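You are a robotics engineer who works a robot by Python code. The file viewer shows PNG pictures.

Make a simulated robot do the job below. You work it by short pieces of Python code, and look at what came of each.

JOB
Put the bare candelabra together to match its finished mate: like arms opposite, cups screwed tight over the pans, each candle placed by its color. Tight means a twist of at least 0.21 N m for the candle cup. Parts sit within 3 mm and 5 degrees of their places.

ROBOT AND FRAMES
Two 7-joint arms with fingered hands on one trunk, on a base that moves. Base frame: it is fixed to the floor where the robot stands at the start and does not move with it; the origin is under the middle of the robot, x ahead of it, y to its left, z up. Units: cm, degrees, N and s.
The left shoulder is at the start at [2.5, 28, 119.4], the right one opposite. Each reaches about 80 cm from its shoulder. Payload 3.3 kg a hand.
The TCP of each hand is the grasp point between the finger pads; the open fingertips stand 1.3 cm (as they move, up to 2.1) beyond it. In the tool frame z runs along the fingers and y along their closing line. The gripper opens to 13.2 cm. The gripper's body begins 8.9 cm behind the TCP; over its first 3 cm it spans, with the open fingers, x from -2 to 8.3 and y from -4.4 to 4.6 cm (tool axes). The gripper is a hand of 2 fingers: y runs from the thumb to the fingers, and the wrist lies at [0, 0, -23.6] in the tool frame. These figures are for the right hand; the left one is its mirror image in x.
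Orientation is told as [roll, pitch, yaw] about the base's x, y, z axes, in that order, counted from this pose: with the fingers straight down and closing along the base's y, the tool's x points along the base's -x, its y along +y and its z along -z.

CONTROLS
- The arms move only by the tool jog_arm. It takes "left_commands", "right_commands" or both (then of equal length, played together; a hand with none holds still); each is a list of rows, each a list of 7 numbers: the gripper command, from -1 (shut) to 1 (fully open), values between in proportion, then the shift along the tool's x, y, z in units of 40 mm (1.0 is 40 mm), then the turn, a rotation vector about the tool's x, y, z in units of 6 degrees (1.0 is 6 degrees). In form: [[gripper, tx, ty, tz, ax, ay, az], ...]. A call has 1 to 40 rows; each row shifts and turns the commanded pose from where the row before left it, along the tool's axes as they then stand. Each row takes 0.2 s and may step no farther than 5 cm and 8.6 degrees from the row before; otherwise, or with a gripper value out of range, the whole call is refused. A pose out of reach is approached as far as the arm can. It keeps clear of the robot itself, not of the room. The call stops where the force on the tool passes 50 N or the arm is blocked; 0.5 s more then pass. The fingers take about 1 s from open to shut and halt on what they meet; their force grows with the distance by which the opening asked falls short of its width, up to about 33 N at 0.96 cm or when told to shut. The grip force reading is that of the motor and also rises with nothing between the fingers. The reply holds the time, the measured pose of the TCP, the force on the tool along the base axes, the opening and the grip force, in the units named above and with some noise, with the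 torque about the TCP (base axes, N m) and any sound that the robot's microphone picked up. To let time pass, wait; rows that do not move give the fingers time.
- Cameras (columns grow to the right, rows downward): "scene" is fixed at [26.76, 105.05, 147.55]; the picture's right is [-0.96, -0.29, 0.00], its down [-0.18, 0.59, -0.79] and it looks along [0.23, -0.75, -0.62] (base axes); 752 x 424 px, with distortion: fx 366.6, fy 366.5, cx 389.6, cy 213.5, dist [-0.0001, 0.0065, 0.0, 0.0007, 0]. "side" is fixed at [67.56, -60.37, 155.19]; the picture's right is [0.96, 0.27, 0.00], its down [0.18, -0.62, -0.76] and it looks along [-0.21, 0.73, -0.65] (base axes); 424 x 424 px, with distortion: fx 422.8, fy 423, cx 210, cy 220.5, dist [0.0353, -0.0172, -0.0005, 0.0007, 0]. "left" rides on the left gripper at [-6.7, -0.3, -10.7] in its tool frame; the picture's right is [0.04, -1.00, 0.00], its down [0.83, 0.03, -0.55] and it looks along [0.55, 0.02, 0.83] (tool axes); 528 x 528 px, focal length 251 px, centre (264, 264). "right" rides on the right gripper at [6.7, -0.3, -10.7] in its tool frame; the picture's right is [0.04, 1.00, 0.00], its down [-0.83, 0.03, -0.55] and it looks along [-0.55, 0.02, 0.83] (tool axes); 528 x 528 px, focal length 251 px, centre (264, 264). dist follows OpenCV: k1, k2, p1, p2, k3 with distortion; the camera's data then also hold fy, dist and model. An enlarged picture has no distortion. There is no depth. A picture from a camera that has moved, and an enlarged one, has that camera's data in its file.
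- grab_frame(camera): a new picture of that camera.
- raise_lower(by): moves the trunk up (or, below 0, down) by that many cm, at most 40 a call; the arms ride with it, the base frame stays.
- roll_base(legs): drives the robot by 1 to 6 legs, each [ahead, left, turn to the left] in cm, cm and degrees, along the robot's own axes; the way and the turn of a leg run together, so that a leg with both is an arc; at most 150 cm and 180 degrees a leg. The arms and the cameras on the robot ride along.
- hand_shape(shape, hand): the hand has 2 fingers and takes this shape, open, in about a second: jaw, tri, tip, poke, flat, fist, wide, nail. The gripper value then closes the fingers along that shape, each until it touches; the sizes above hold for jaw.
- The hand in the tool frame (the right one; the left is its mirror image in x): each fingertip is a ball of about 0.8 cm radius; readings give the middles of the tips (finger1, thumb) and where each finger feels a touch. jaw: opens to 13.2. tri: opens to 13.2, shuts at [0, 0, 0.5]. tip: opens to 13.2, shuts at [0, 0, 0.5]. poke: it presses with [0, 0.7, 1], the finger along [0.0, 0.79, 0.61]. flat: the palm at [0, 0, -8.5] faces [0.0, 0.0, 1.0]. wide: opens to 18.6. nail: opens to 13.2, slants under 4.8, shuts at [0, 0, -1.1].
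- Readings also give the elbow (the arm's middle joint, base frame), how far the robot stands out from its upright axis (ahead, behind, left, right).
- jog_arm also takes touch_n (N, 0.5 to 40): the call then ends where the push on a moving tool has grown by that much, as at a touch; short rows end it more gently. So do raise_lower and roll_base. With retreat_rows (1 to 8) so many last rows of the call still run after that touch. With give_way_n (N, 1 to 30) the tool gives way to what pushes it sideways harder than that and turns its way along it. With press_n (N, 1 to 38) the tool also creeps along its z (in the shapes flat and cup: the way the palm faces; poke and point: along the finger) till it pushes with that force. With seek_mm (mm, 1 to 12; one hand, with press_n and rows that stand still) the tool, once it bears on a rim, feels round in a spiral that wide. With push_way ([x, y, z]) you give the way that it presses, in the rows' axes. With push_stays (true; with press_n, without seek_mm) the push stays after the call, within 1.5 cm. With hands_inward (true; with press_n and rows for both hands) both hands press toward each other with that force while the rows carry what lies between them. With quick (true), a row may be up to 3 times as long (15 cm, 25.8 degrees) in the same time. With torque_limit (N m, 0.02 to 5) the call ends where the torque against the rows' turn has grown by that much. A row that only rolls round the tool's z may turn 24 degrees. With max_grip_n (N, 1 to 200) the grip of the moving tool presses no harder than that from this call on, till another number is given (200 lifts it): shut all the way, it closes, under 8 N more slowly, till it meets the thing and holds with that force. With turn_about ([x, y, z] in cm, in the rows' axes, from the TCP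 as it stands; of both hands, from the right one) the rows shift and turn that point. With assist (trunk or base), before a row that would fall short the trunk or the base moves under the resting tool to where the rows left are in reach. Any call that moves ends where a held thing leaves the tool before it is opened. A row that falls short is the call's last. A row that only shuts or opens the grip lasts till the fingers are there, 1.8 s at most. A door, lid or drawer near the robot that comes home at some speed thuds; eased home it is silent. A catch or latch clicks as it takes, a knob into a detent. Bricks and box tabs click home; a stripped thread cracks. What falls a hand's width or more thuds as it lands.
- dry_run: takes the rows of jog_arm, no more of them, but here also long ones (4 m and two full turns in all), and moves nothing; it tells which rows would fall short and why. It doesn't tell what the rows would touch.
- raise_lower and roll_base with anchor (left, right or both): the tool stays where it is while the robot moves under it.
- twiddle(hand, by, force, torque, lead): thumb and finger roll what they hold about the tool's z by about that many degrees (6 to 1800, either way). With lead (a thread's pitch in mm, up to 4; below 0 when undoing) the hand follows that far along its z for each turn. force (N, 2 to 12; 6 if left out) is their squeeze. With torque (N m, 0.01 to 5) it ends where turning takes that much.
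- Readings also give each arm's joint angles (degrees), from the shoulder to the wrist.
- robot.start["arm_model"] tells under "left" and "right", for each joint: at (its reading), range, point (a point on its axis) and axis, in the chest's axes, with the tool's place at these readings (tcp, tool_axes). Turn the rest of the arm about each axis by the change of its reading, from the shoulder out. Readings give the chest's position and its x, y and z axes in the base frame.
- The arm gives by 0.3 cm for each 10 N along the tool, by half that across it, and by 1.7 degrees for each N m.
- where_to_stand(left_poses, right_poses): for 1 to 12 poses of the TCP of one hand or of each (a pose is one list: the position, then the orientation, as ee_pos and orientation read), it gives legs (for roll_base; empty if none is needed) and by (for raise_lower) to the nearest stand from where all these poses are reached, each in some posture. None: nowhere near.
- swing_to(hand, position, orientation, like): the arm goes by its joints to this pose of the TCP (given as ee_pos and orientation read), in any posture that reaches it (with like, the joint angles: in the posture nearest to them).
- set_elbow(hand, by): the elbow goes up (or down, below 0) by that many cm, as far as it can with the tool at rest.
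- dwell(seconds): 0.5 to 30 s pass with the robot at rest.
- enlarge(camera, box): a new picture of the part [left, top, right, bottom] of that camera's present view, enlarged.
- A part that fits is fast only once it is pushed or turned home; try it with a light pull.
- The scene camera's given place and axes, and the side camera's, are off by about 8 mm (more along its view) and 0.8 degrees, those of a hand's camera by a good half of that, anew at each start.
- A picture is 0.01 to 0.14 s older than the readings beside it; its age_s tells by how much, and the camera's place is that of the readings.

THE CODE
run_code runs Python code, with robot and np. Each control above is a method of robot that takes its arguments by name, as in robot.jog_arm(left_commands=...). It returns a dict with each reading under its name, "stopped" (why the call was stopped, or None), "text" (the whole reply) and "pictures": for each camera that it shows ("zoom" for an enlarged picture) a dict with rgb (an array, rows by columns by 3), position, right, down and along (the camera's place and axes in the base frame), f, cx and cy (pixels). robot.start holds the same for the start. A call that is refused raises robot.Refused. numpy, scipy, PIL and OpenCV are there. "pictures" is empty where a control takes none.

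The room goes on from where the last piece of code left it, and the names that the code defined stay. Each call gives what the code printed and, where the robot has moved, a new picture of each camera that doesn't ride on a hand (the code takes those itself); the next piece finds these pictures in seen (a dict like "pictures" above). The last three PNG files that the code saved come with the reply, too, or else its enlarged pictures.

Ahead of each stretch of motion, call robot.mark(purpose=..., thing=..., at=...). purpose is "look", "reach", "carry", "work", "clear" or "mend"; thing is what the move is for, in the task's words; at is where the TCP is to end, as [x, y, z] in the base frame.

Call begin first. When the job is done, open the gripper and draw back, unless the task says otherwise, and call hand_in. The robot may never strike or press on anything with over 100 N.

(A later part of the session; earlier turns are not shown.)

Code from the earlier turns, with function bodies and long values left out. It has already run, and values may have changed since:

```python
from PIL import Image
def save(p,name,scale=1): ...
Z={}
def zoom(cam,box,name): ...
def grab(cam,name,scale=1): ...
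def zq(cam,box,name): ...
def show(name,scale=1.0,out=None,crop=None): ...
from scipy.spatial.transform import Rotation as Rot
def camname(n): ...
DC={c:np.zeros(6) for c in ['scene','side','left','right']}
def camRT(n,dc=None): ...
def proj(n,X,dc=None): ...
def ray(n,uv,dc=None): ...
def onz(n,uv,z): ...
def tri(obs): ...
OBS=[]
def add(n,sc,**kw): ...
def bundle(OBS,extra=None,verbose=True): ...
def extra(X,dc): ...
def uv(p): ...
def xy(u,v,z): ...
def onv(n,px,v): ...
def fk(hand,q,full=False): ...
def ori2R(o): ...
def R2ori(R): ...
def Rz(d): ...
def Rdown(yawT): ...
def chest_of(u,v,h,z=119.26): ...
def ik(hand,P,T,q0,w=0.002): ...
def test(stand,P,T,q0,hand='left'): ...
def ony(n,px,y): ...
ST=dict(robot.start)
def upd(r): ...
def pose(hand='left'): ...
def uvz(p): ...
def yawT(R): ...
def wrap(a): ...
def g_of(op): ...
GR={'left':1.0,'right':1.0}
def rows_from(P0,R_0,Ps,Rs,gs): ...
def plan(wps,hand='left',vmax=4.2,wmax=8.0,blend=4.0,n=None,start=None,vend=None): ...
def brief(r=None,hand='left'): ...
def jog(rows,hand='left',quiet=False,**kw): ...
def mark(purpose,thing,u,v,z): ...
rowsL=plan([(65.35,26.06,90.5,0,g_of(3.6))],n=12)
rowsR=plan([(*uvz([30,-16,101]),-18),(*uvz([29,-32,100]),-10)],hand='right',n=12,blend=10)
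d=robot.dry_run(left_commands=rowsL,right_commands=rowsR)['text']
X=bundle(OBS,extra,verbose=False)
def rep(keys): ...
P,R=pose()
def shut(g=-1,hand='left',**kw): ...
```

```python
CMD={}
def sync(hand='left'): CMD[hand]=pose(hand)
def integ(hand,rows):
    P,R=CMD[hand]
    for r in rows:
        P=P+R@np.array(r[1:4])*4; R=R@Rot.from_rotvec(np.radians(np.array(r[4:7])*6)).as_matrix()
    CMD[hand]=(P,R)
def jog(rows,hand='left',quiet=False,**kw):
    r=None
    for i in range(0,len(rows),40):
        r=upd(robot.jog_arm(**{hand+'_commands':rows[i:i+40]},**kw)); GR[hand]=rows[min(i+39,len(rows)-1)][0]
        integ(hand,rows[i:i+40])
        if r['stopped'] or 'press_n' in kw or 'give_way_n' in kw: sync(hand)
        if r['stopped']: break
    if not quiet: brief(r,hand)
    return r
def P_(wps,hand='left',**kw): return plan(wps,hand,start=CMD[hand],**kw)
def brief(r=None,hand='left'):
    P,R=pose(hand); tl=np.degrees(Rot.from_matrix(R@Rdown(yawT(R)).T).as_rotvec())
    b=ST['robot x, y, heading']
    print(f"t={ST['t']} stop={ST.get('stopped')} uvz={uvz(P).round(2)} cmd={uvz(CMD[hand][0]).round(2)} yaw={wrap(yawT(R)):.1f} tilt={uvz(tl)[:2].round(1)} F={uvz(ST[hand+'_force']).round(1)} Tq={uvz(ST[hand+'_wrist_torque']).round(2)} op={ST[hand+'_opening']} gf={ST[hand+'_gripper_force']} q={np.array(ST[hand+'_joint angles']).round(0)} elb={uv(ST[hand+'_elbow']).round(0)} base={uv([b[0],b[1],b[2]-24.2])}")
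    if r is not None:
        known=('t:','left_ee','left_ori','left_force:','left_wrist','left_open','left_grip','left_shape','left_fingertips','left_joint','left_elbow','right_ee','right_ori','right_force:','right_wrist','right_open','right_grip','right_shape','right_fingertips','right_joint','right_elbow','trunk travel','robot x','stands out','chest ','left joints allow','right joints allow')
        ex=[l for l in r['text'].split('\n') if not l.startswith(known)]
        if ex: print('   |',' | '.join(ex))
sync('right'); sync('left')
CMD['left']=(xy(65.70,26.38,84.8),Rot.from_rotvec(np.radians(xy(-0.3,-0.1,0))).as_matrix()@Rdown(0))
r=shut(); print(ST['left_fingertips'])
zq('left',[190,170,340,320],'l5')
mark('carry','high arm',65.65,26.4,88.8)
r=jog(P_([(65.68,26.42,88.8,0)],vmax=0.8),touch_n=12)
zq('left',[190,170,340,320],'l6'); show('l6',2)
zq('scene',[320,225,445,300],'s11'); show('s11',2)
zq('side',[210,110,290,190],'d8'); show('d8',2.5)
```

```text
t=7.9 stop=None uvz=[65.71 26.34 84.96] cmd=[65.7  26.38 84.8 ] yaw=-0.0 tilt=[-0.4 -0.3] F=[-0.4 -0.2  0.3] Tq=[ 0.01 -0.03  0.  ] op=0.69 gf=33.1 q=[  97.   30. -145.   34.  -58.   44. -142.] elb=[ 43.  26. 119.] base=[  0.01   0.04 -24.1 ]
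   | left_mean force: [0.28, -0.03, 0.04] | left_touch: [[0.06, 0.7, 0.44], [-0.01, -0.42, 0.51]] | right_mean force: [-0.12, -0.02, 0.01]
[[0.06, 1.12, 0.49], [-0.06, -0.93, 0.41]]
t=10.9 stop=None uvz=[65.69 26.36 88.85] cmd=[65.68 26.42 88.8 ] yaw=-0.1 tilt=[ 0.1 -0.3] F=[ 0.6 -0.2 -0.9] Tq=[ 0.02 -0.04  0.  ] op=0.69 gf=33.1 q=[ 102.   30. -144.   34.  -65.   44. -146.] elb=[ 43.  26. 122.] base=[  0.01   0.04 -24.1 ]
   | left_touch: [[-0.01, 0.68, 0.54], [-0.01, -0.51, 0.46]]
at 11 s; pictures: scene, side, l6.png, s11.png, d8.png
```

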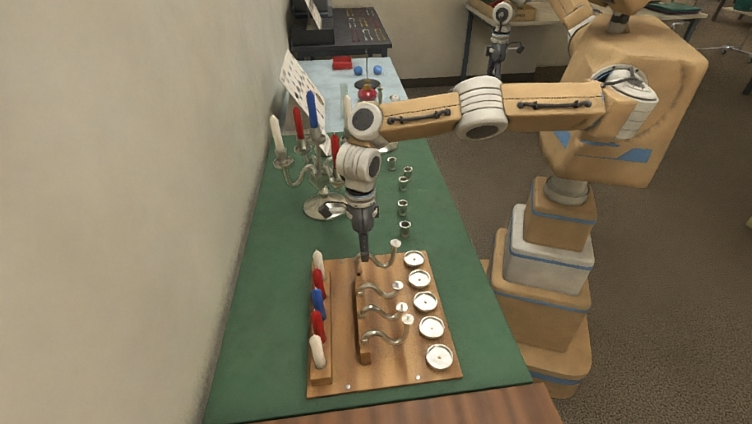

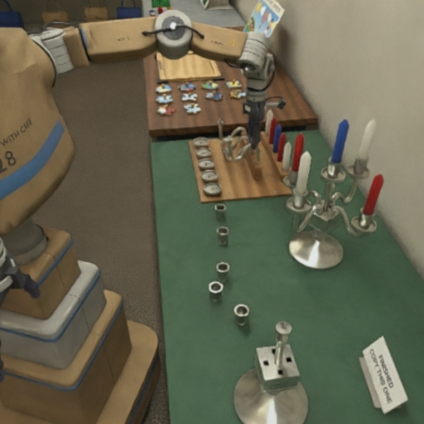

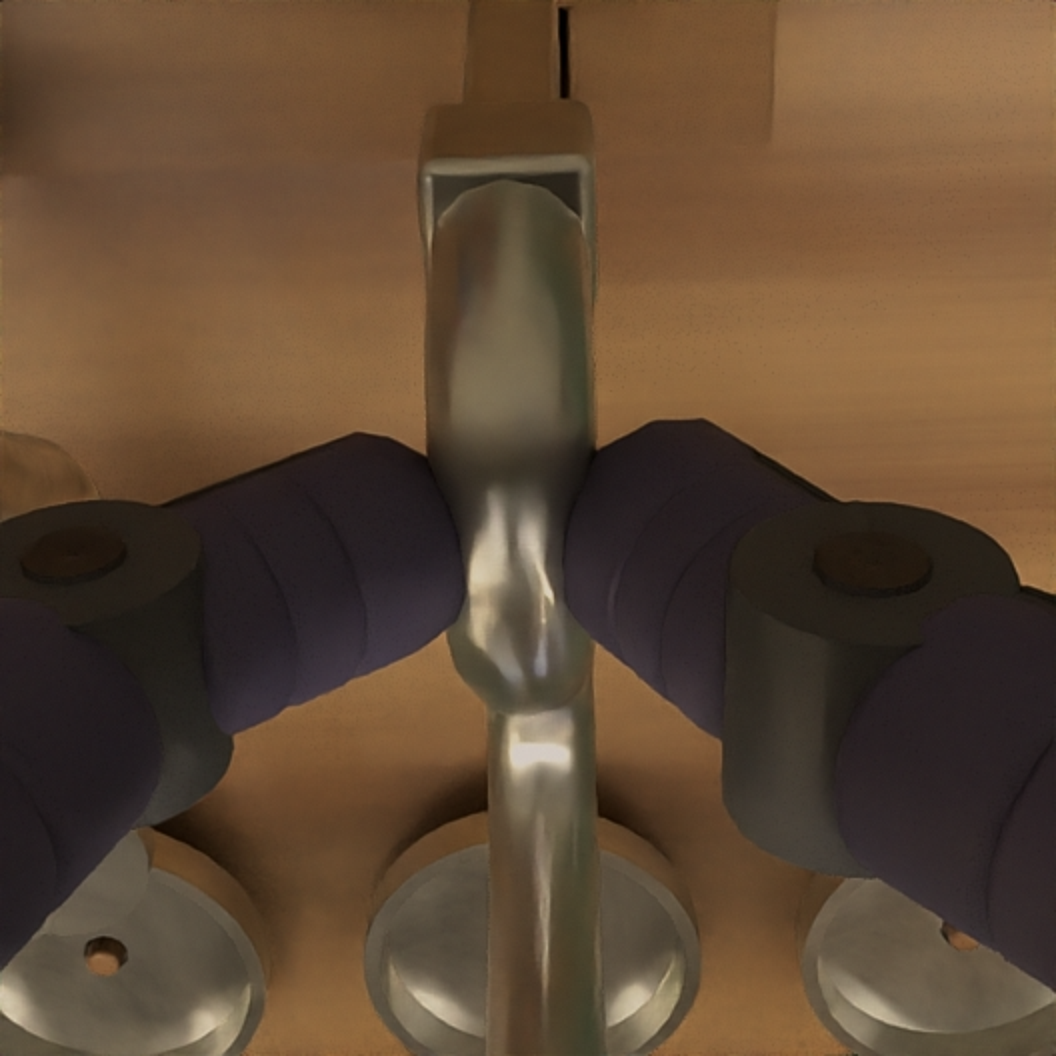

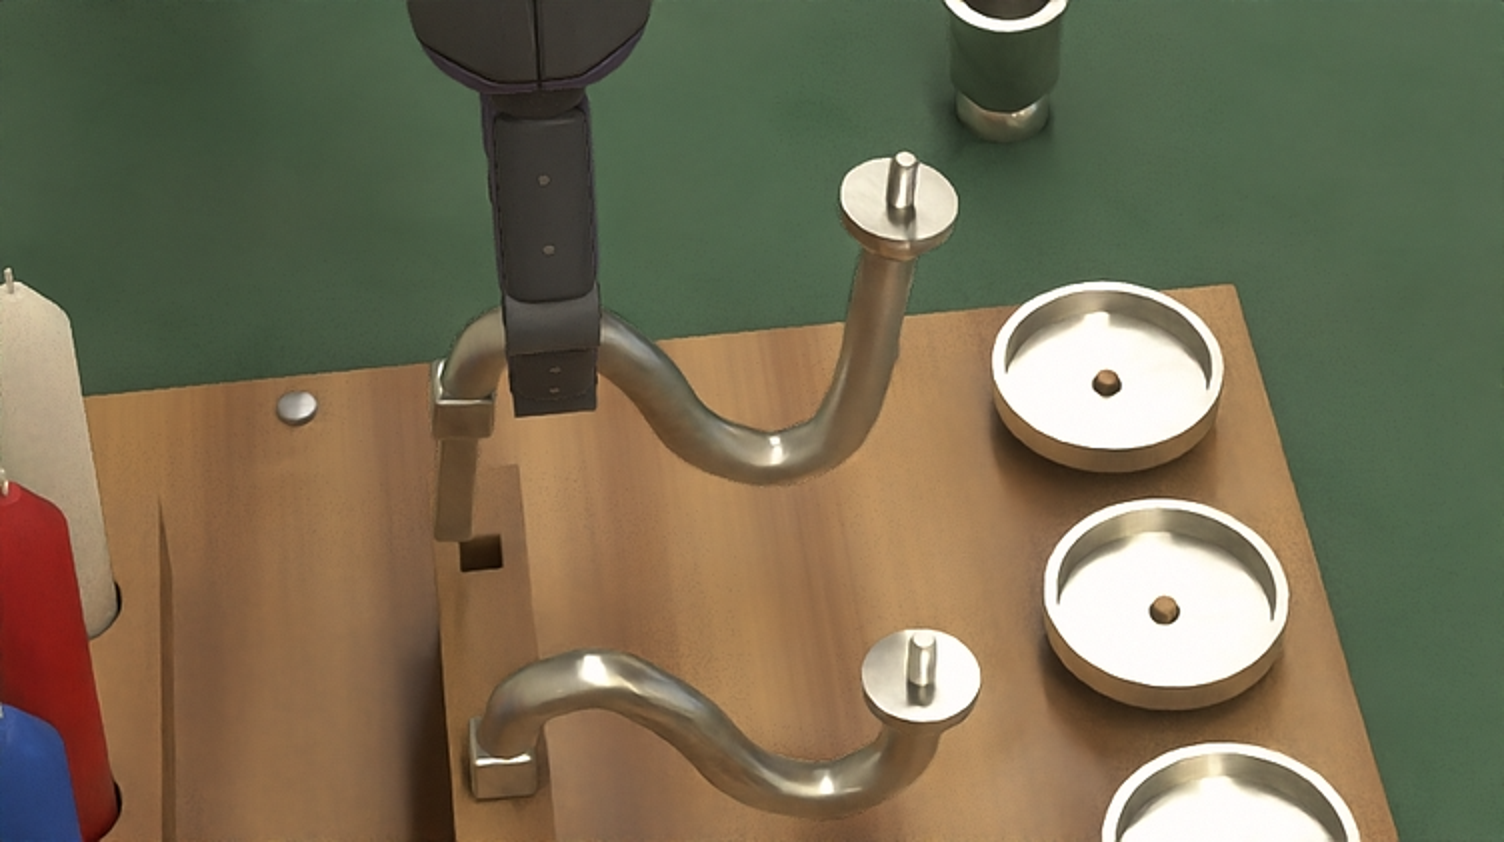

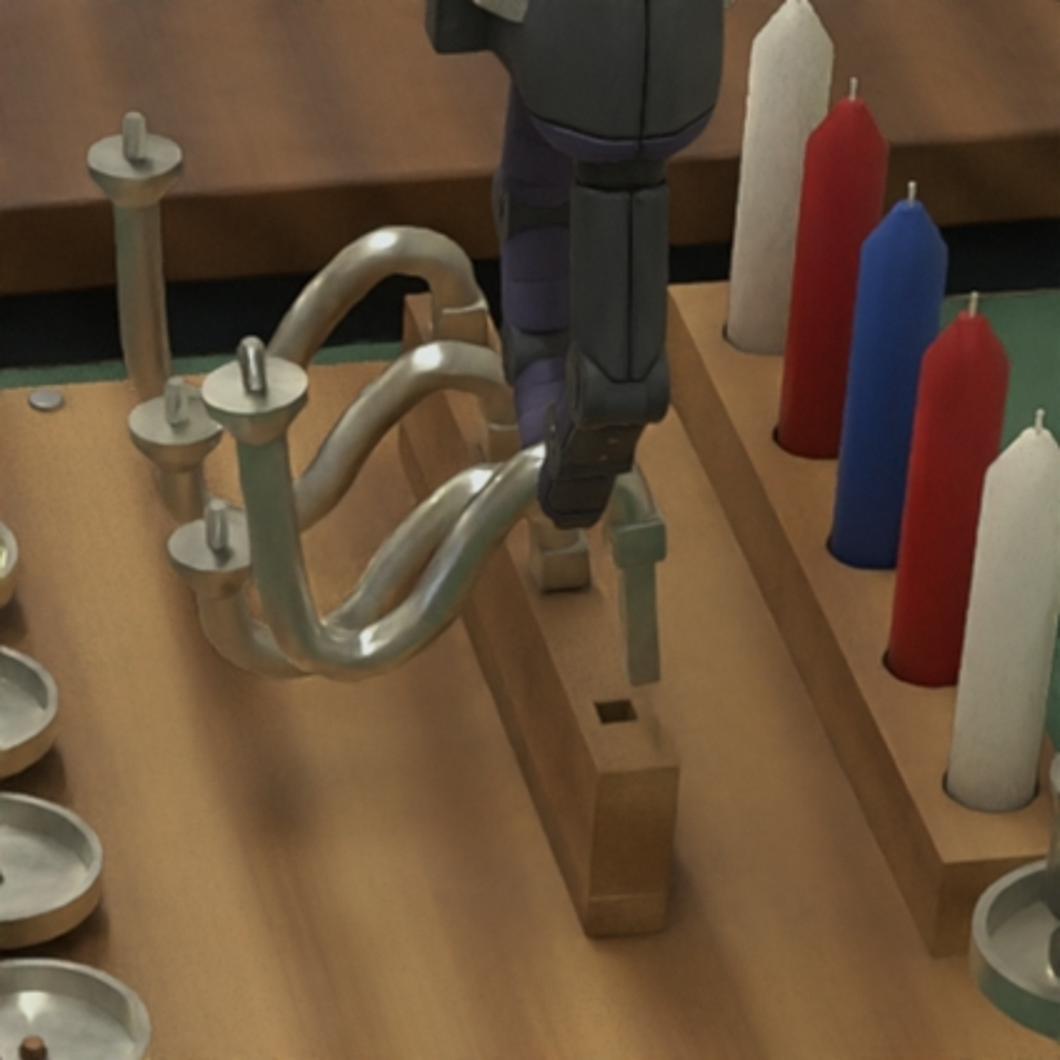

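```python
for n,sc,px in [('s11',2,(899,198)),('s11',2,(905,158)),('s11',2,(452,540)),('s11',2,(461,437)),('d8',2.5,(255,388)),('d8',2.5,(646,684)),('d8',2.5,(640,562))]:
    print(n,uv(onv(n,np.array(px)/sc,26.45)))
print(uv(tri([('s11',np.array((899,198))/2),('d8',np.array((255,388))/2.5)])))
zq('left',[190,130,340,380],'l7')
r=upd(robot.dwell(seconds=2)); brief(r)
zq('left',[190,130,340,380],'l8')
zq('scene',[320,225,445,300],'s12')
a=np.hstack([Z['l7']['rgb'],Z['l8']['rgb']]); Image.fromarray(a.astype(np.uint8)).resize((1584,792)).save('cmp.png')
show('s12',2)
```

```text
s11 [58.29 26.45 90.8 ]
s11 [58.18 26.45 91.89]
s11 [67.89 26.45 81.91]
s11 [67.51 26.45 85.07]
d8 [58.27 26.45 91.01]
d8 [68.01 26.45 82.2 ]
d8 [67.6  26.45 85.61]
[58.31 26.59 90.93]
t=12.9 stop=None uvz=[65.68 26.4  88.87] cmd=[65.68 26.42 88.8 ] yaw=-0.2 tilt=[ 0.1 -0.3] F=[ 0.2 -0.1 -1.2] Tq=[ 0.02 -0.04  0.01] op=0.69 gf=32.4 q=[ 102.   30. -144.   34.  -65.   44. -146.] elb=[ 43.  26. 122.] base=[  0.01   0.04 -24.1 ]
   | left_mean force: [0.04, 0.06, -1.13] | left_touch: [[-0.05, 0.62, 0.49], [0.04, -0.47, 0.55]] | right_mean force: [0.22, -0.06, -0.06]
at 13 s; pictures: scene, side, cmp.png, s12.png
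```

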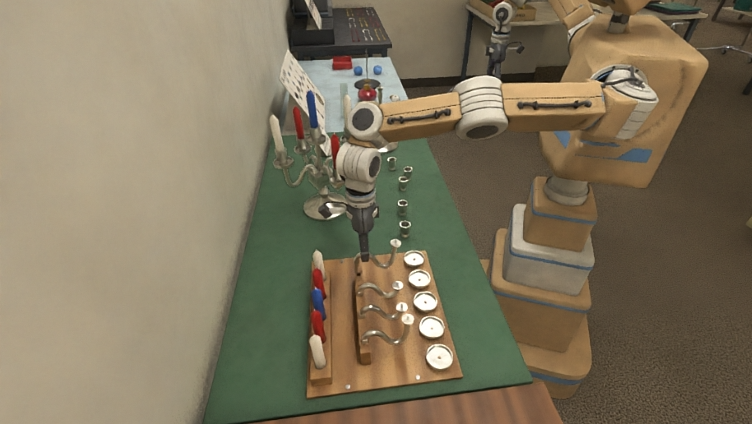

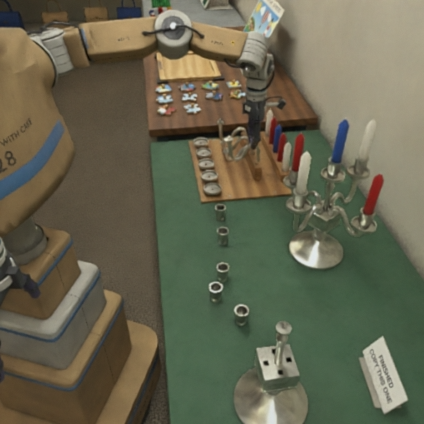

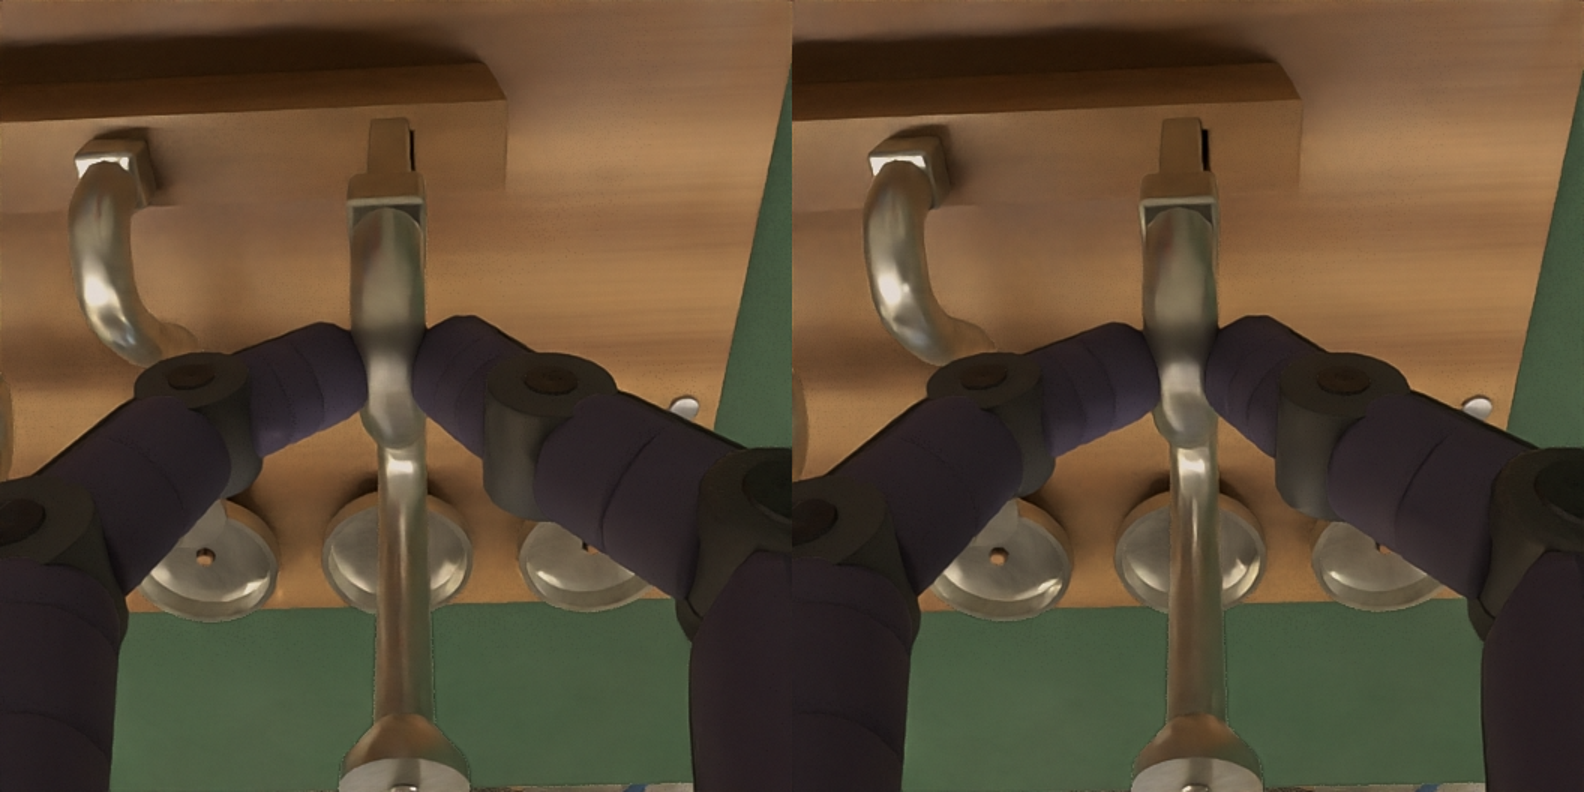

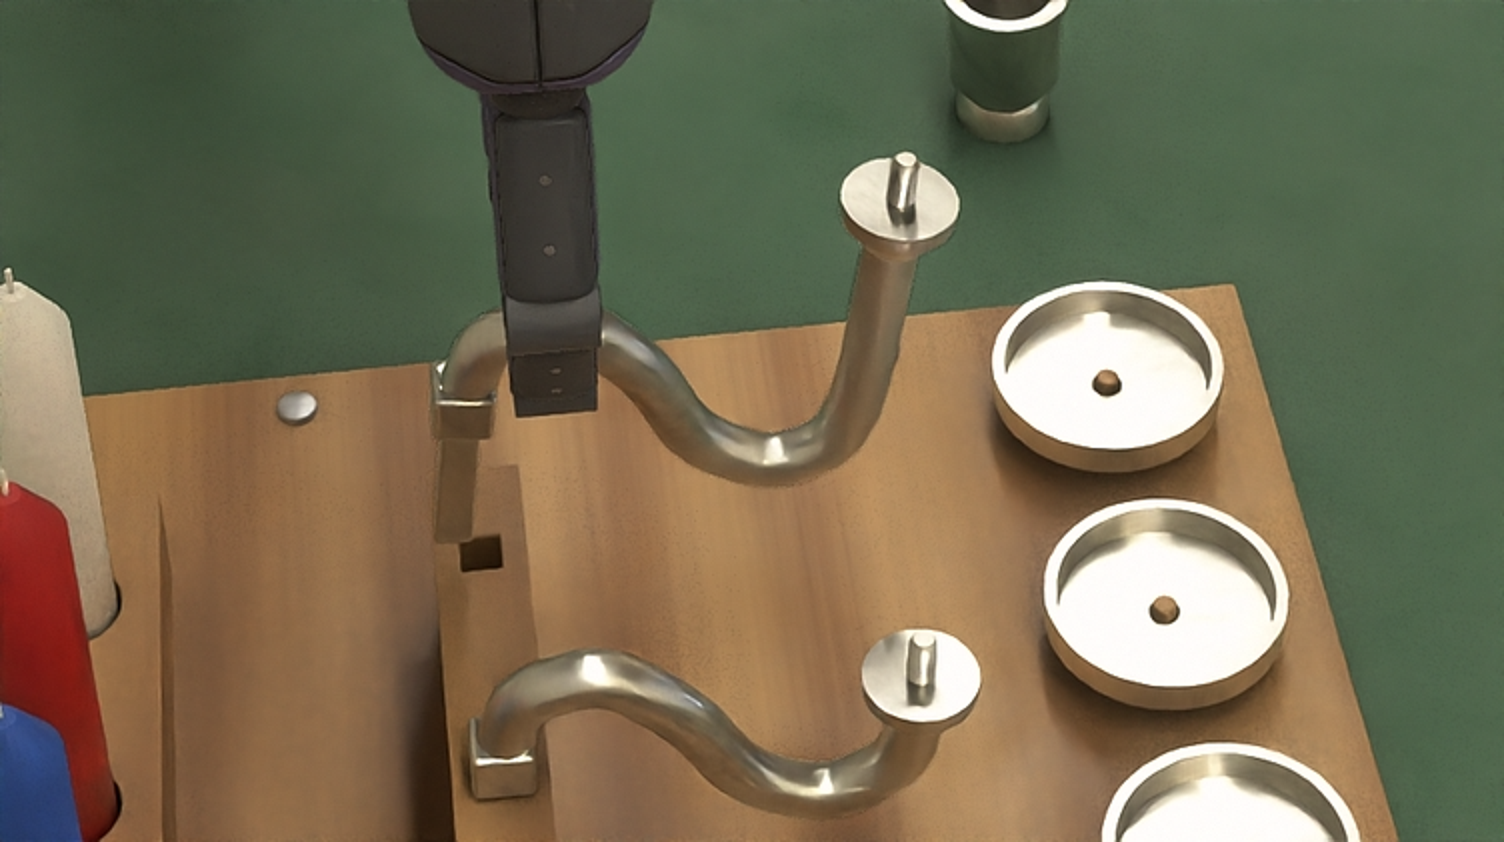

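```python
def stand():
    b=ST['robot x, y, heading']; p=uvz([b[0],b[1],0]); return np.array([p[0],p[1],b[2]-24.2])
def r2(d): a=np.radians(d); return np.array([[np.cos(a),-np.sin(a)],[np.sin(a),np.cos(a)]])
def before(p,goal):
    """hand pose (u,v,z,yaw) wanted after driving to goal -> pose now"""
    s=stand(); q=r2(s[2]-goal[2])@(np.array(p[:2])-goal[:2])+s[:2]
    return (q[0],q[1],p[2],p[3]+s[2]-goal[2])
def drive(goal,**kw):
    s=stand(); d=r2(-s[2])@(np.array(goal[:2])-s[:2]); th=goal[2]-s[2]
    if abs(th)<0.7: th=0
    if th:
        a=np.radians(th); d=r2(-th/2)@d*(a/2)/np.sin(a/2)
    r=upd(robot.roll_base(legs=[[float(d[0]),float(d[1]),float(th)]],**kw))
    s2=stand(); Rr=Rz(s2[2]-s[2])
    for h in CMD:
        P,R=CMD[h]; CMD[h]=(Rr@(P-xy(s[0],s[1],0))+xy(s2[0],s2[1],0),Rr@R)
    brief(r); return r
def dry(rows,hand='left'):
    ok=True
    t=robot.dry_run(**{hand+'_commands':rows[:40]})['text']
    if not t.startswith('every'): print(t); ok=False
    return ok
PLACE=np.array([13,-34,-40.])
c=before((46,-41,101,0),PLACE); print(c)
rows=P_([(65.3,26.4,95,0),(56,18,100,5),(*c[:3],c[3])],vmax=3.2,blend=8)
print(len(rows))
if dry(rows):
    mark('carry','high arm',49.6,-46.3,93.2)
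    r=jog(rows)
    zq('left',[190,130,340,380],'l9'); grab('left','l10',2)
    a=np.hstack([Z['l8']['rgb'],Z['l9']['rgb']]); Image.fromarray(a.astype(np.uint8)).resize((1584,792)).save('cmp.png')
```

```text
(np.float64(33.662453466162944), np.float64(2.3490490849911), 101, np.float64(15.900000000000002))
17
t=17.4 stop=None uvz=[ 33.5    2.44 101.07] cmd=[ 33.66   2.35 101.  ] yaw=15.7 tilt=[0.  0.2] F=[ 0.2 -0.3 -1.3] Tq=[ 0.02 -0.03 -0.02] op=0.69 gf=33.0 q=[ 132.   21. -107.  126.  -66.   29.  -35.] elb=[ 37.  23. 137.] base=[  0.01   0.04 -24.1 ]
   | left_touch: [[0.03, 0.68, 0.49], [-0.03, -0.49, 0.5]]
at 17 s; pictures: scene, side, l10.png, cmp.png
```

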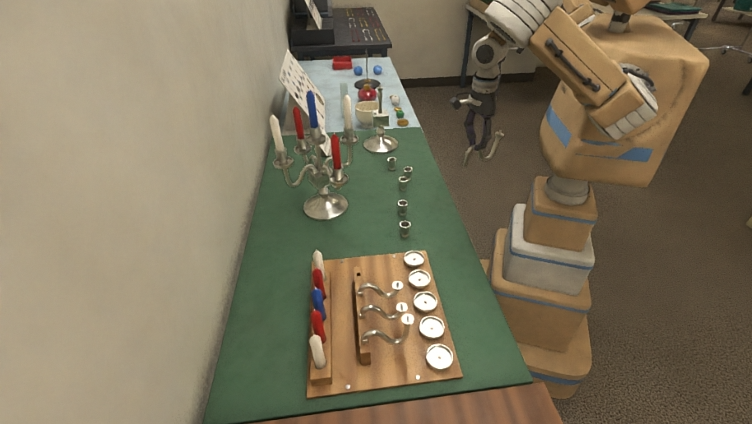

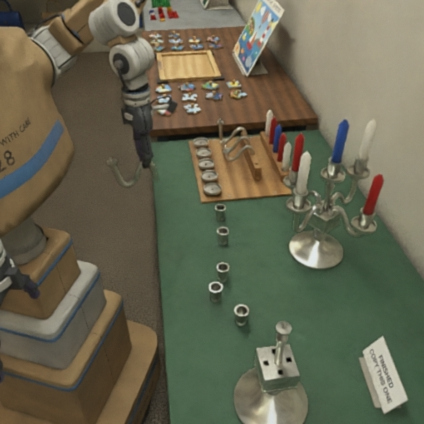

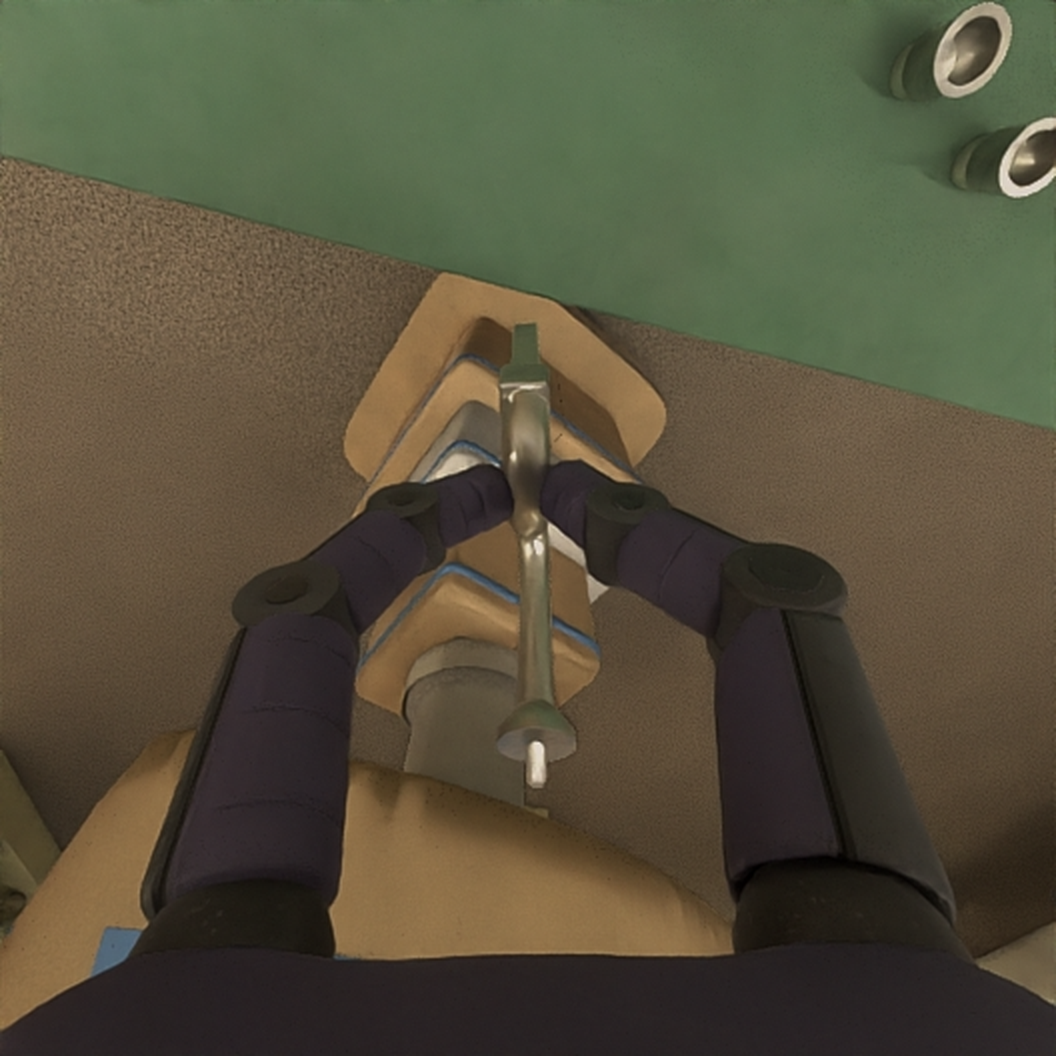

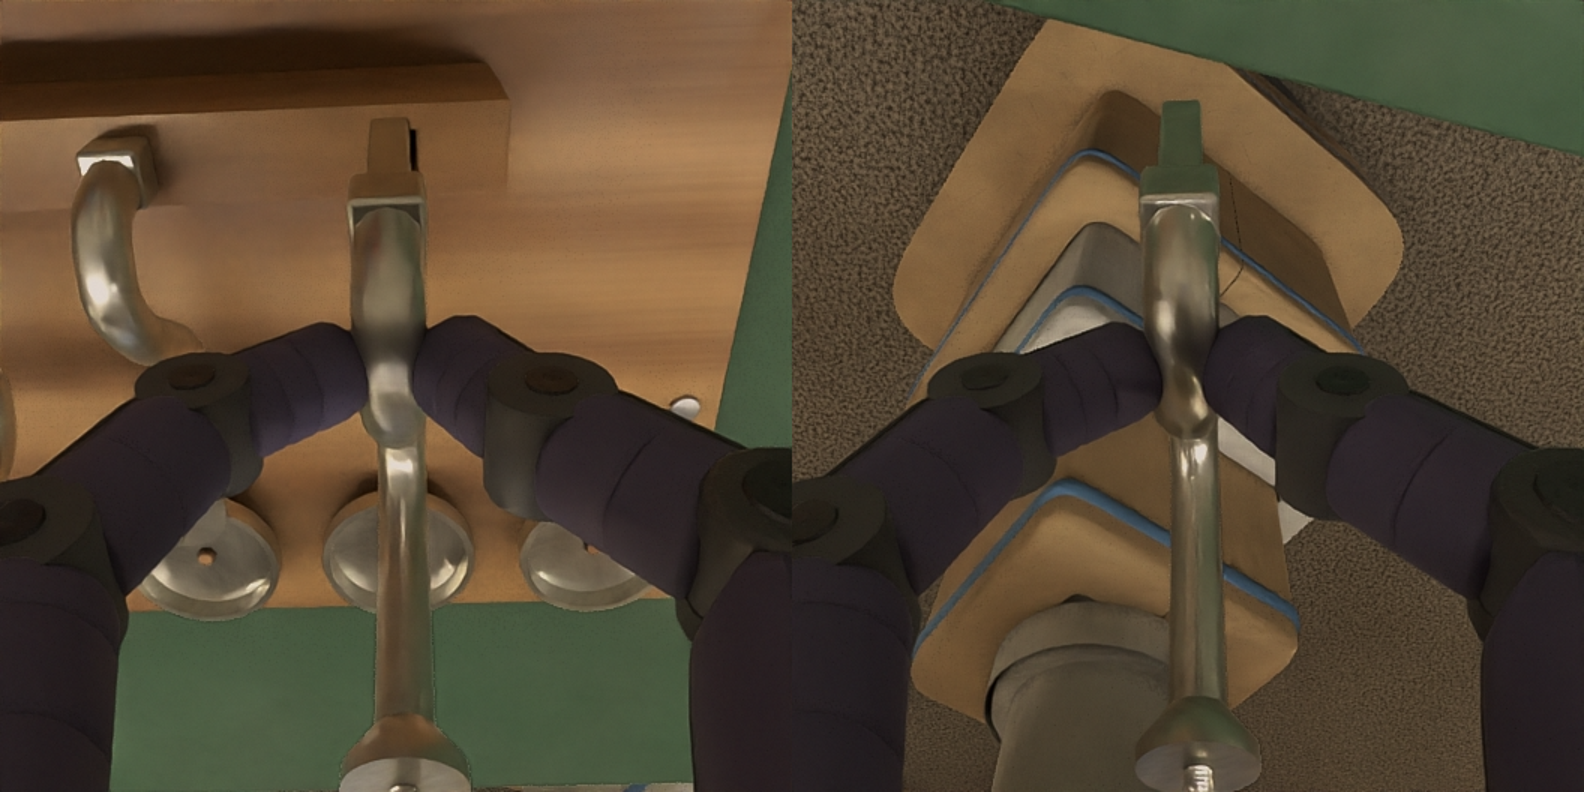

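```python
r=drive(PLACE)
zq('left',[190,130,340,380],'l11'); grab('left','l12',2)
zq('side',[190,215,320,400],'d9'); show('d9',2.5)
zq('scene',[335,55,460,135],'s13'); show('s13',2)
```

```text
t=20.1 stop=None uvz=[ 45.75 -40.7  101.08] cmd=[ 45.98 -41.17 101.  ] yaw=-0.3 tilt=[0.1 0.1] F=[-0.4  0.1 -1.5] Tq=[ 0.03 -0.01 -0.01] op=0.69 gf=33.1 q=[ 132.   21. -107.  126.  -66.   29.  -35.] elb=[ 55. -22. 137.] base=[ 12.99 -34.11 -40.1 ]
   | left_touch: [[-0.01, 0.67, 0.51], [0.02, -0.49, 0.48]]
at 20 s; pictures: scene, side, l12.png, d9.png, s13.png
```

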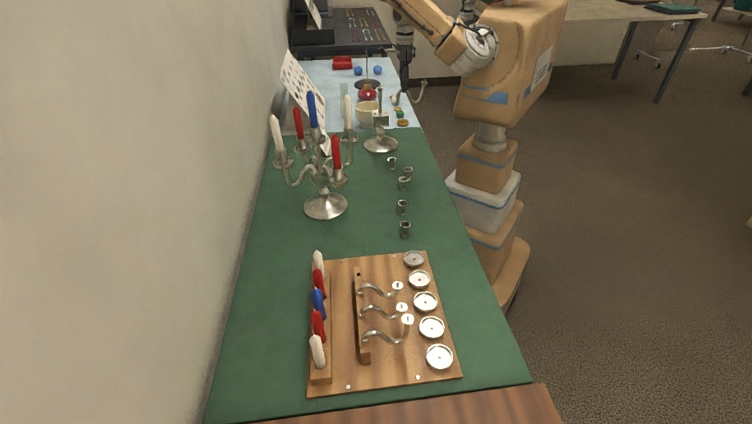

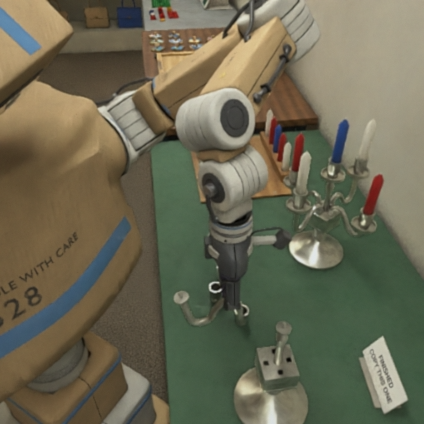

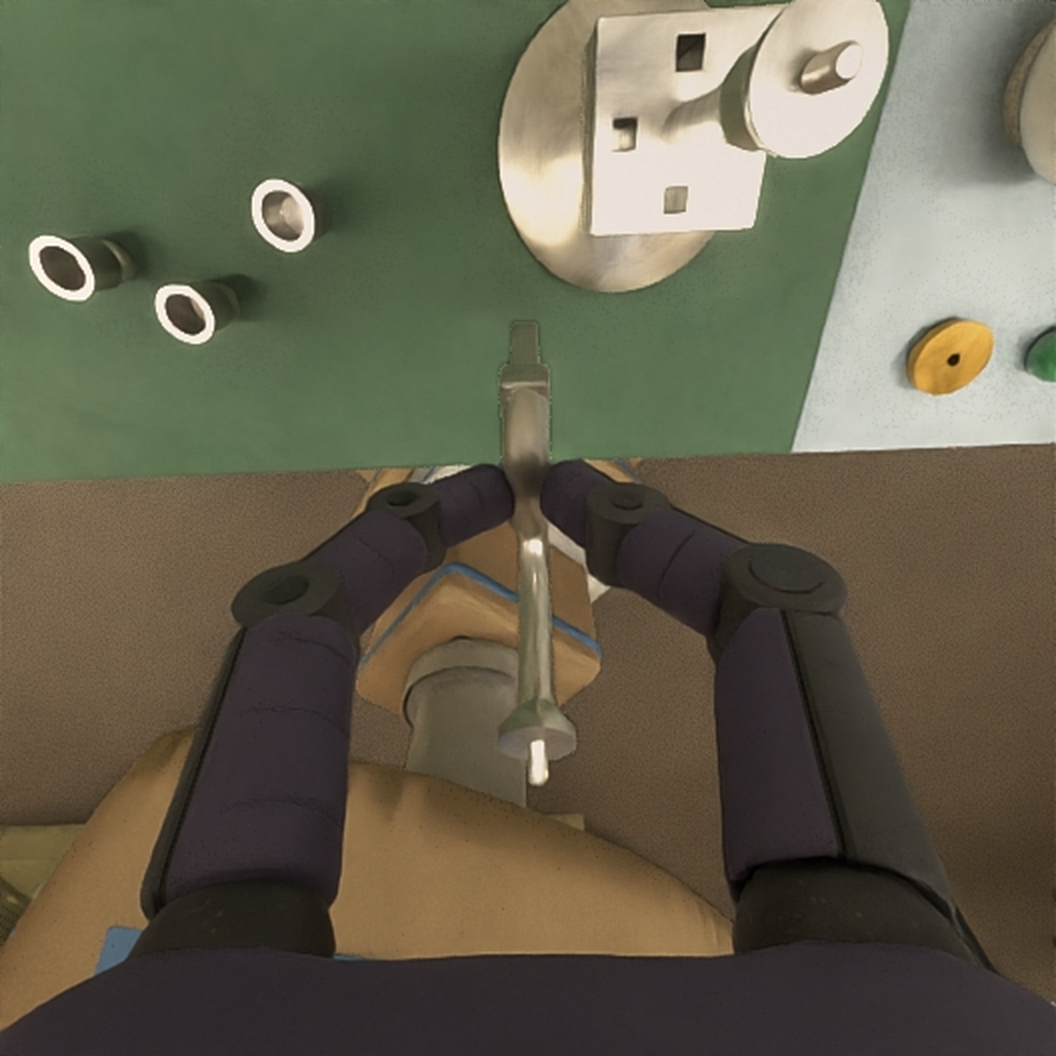

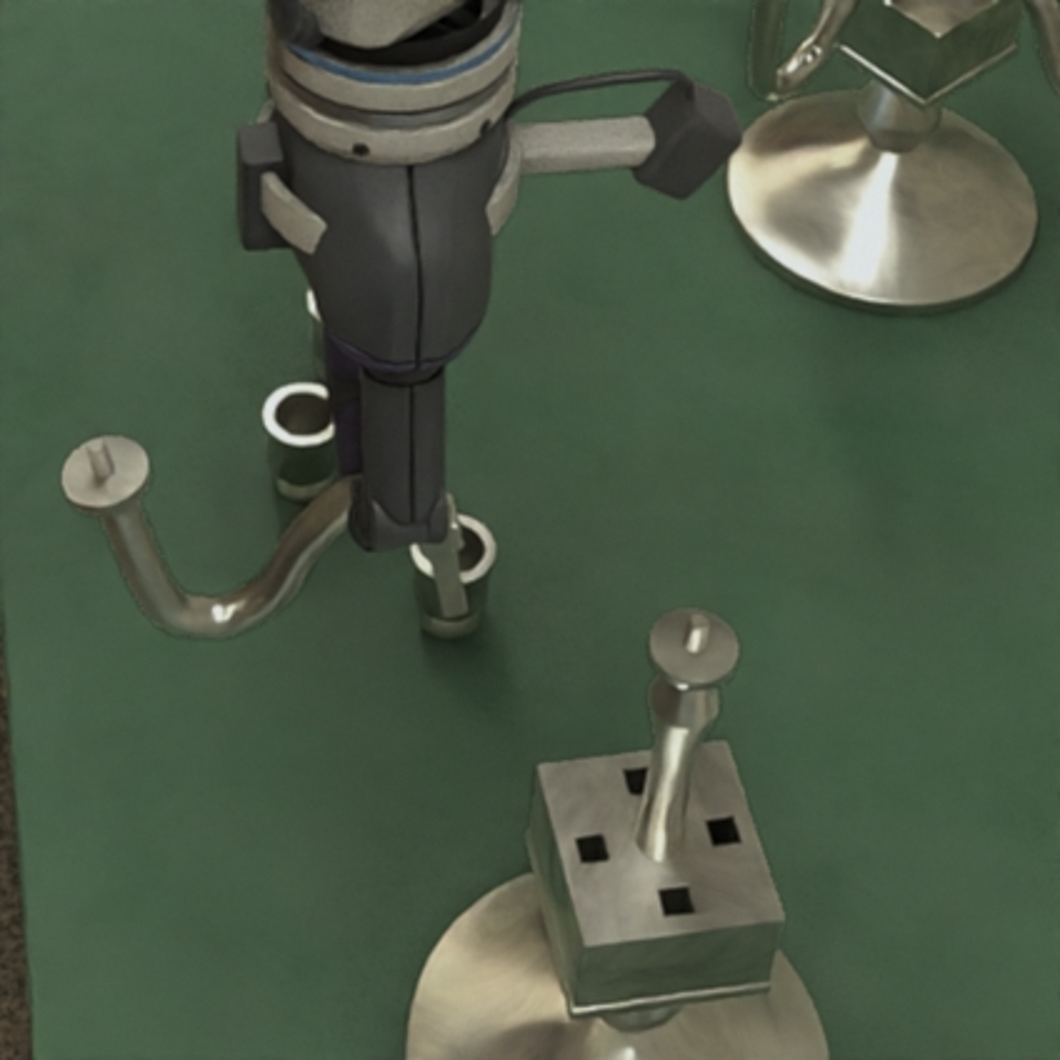

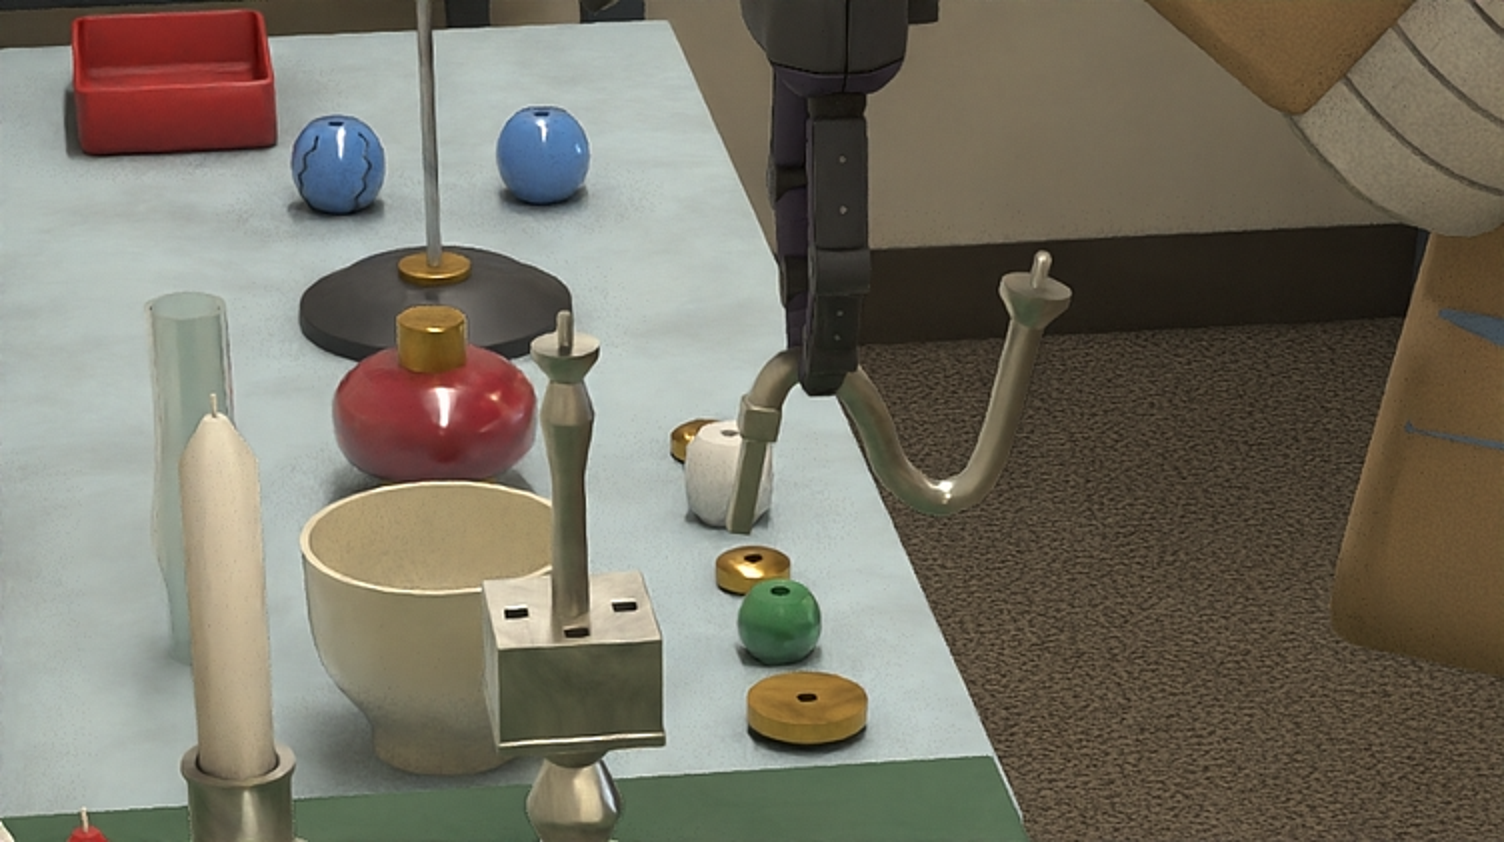

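```python
zq('left',[280,0,450,130],'l13'); show('l13',2)
zq('side',[200,280,300,380],'d10'); show('d10',2.5)
for k in ['Ha','Hb','Hc','H0c','H0b','H0d','S0','D0']: print(k,proj('l13',X[k])*2)
for k in ['C3','C4','C5']: print(k,proj('l12',X[k])*2)
for k in ['C3','C4']: print(k,proj('l10',X[k])*2)
show('l11',2)
```

```text
Ha [410.8  170.38]
Hb [367.14 625.3 ]
Hc [211.03 419.13]
H0c [109.05 732.22]
H0b [603.84 709.77]
H0d [128.54  59.64]
S0 [880.76 200.13]
D0 [792.79 242.47]
C3 [ 69.53 271.56]
C4 [191.33 317.31]
C5 [288.49 218.45]
C3 [973.9   51.42]
C4 [1036.88  158.32]
at 20 s; pictures: l13.png, d10.png, l11.png
```

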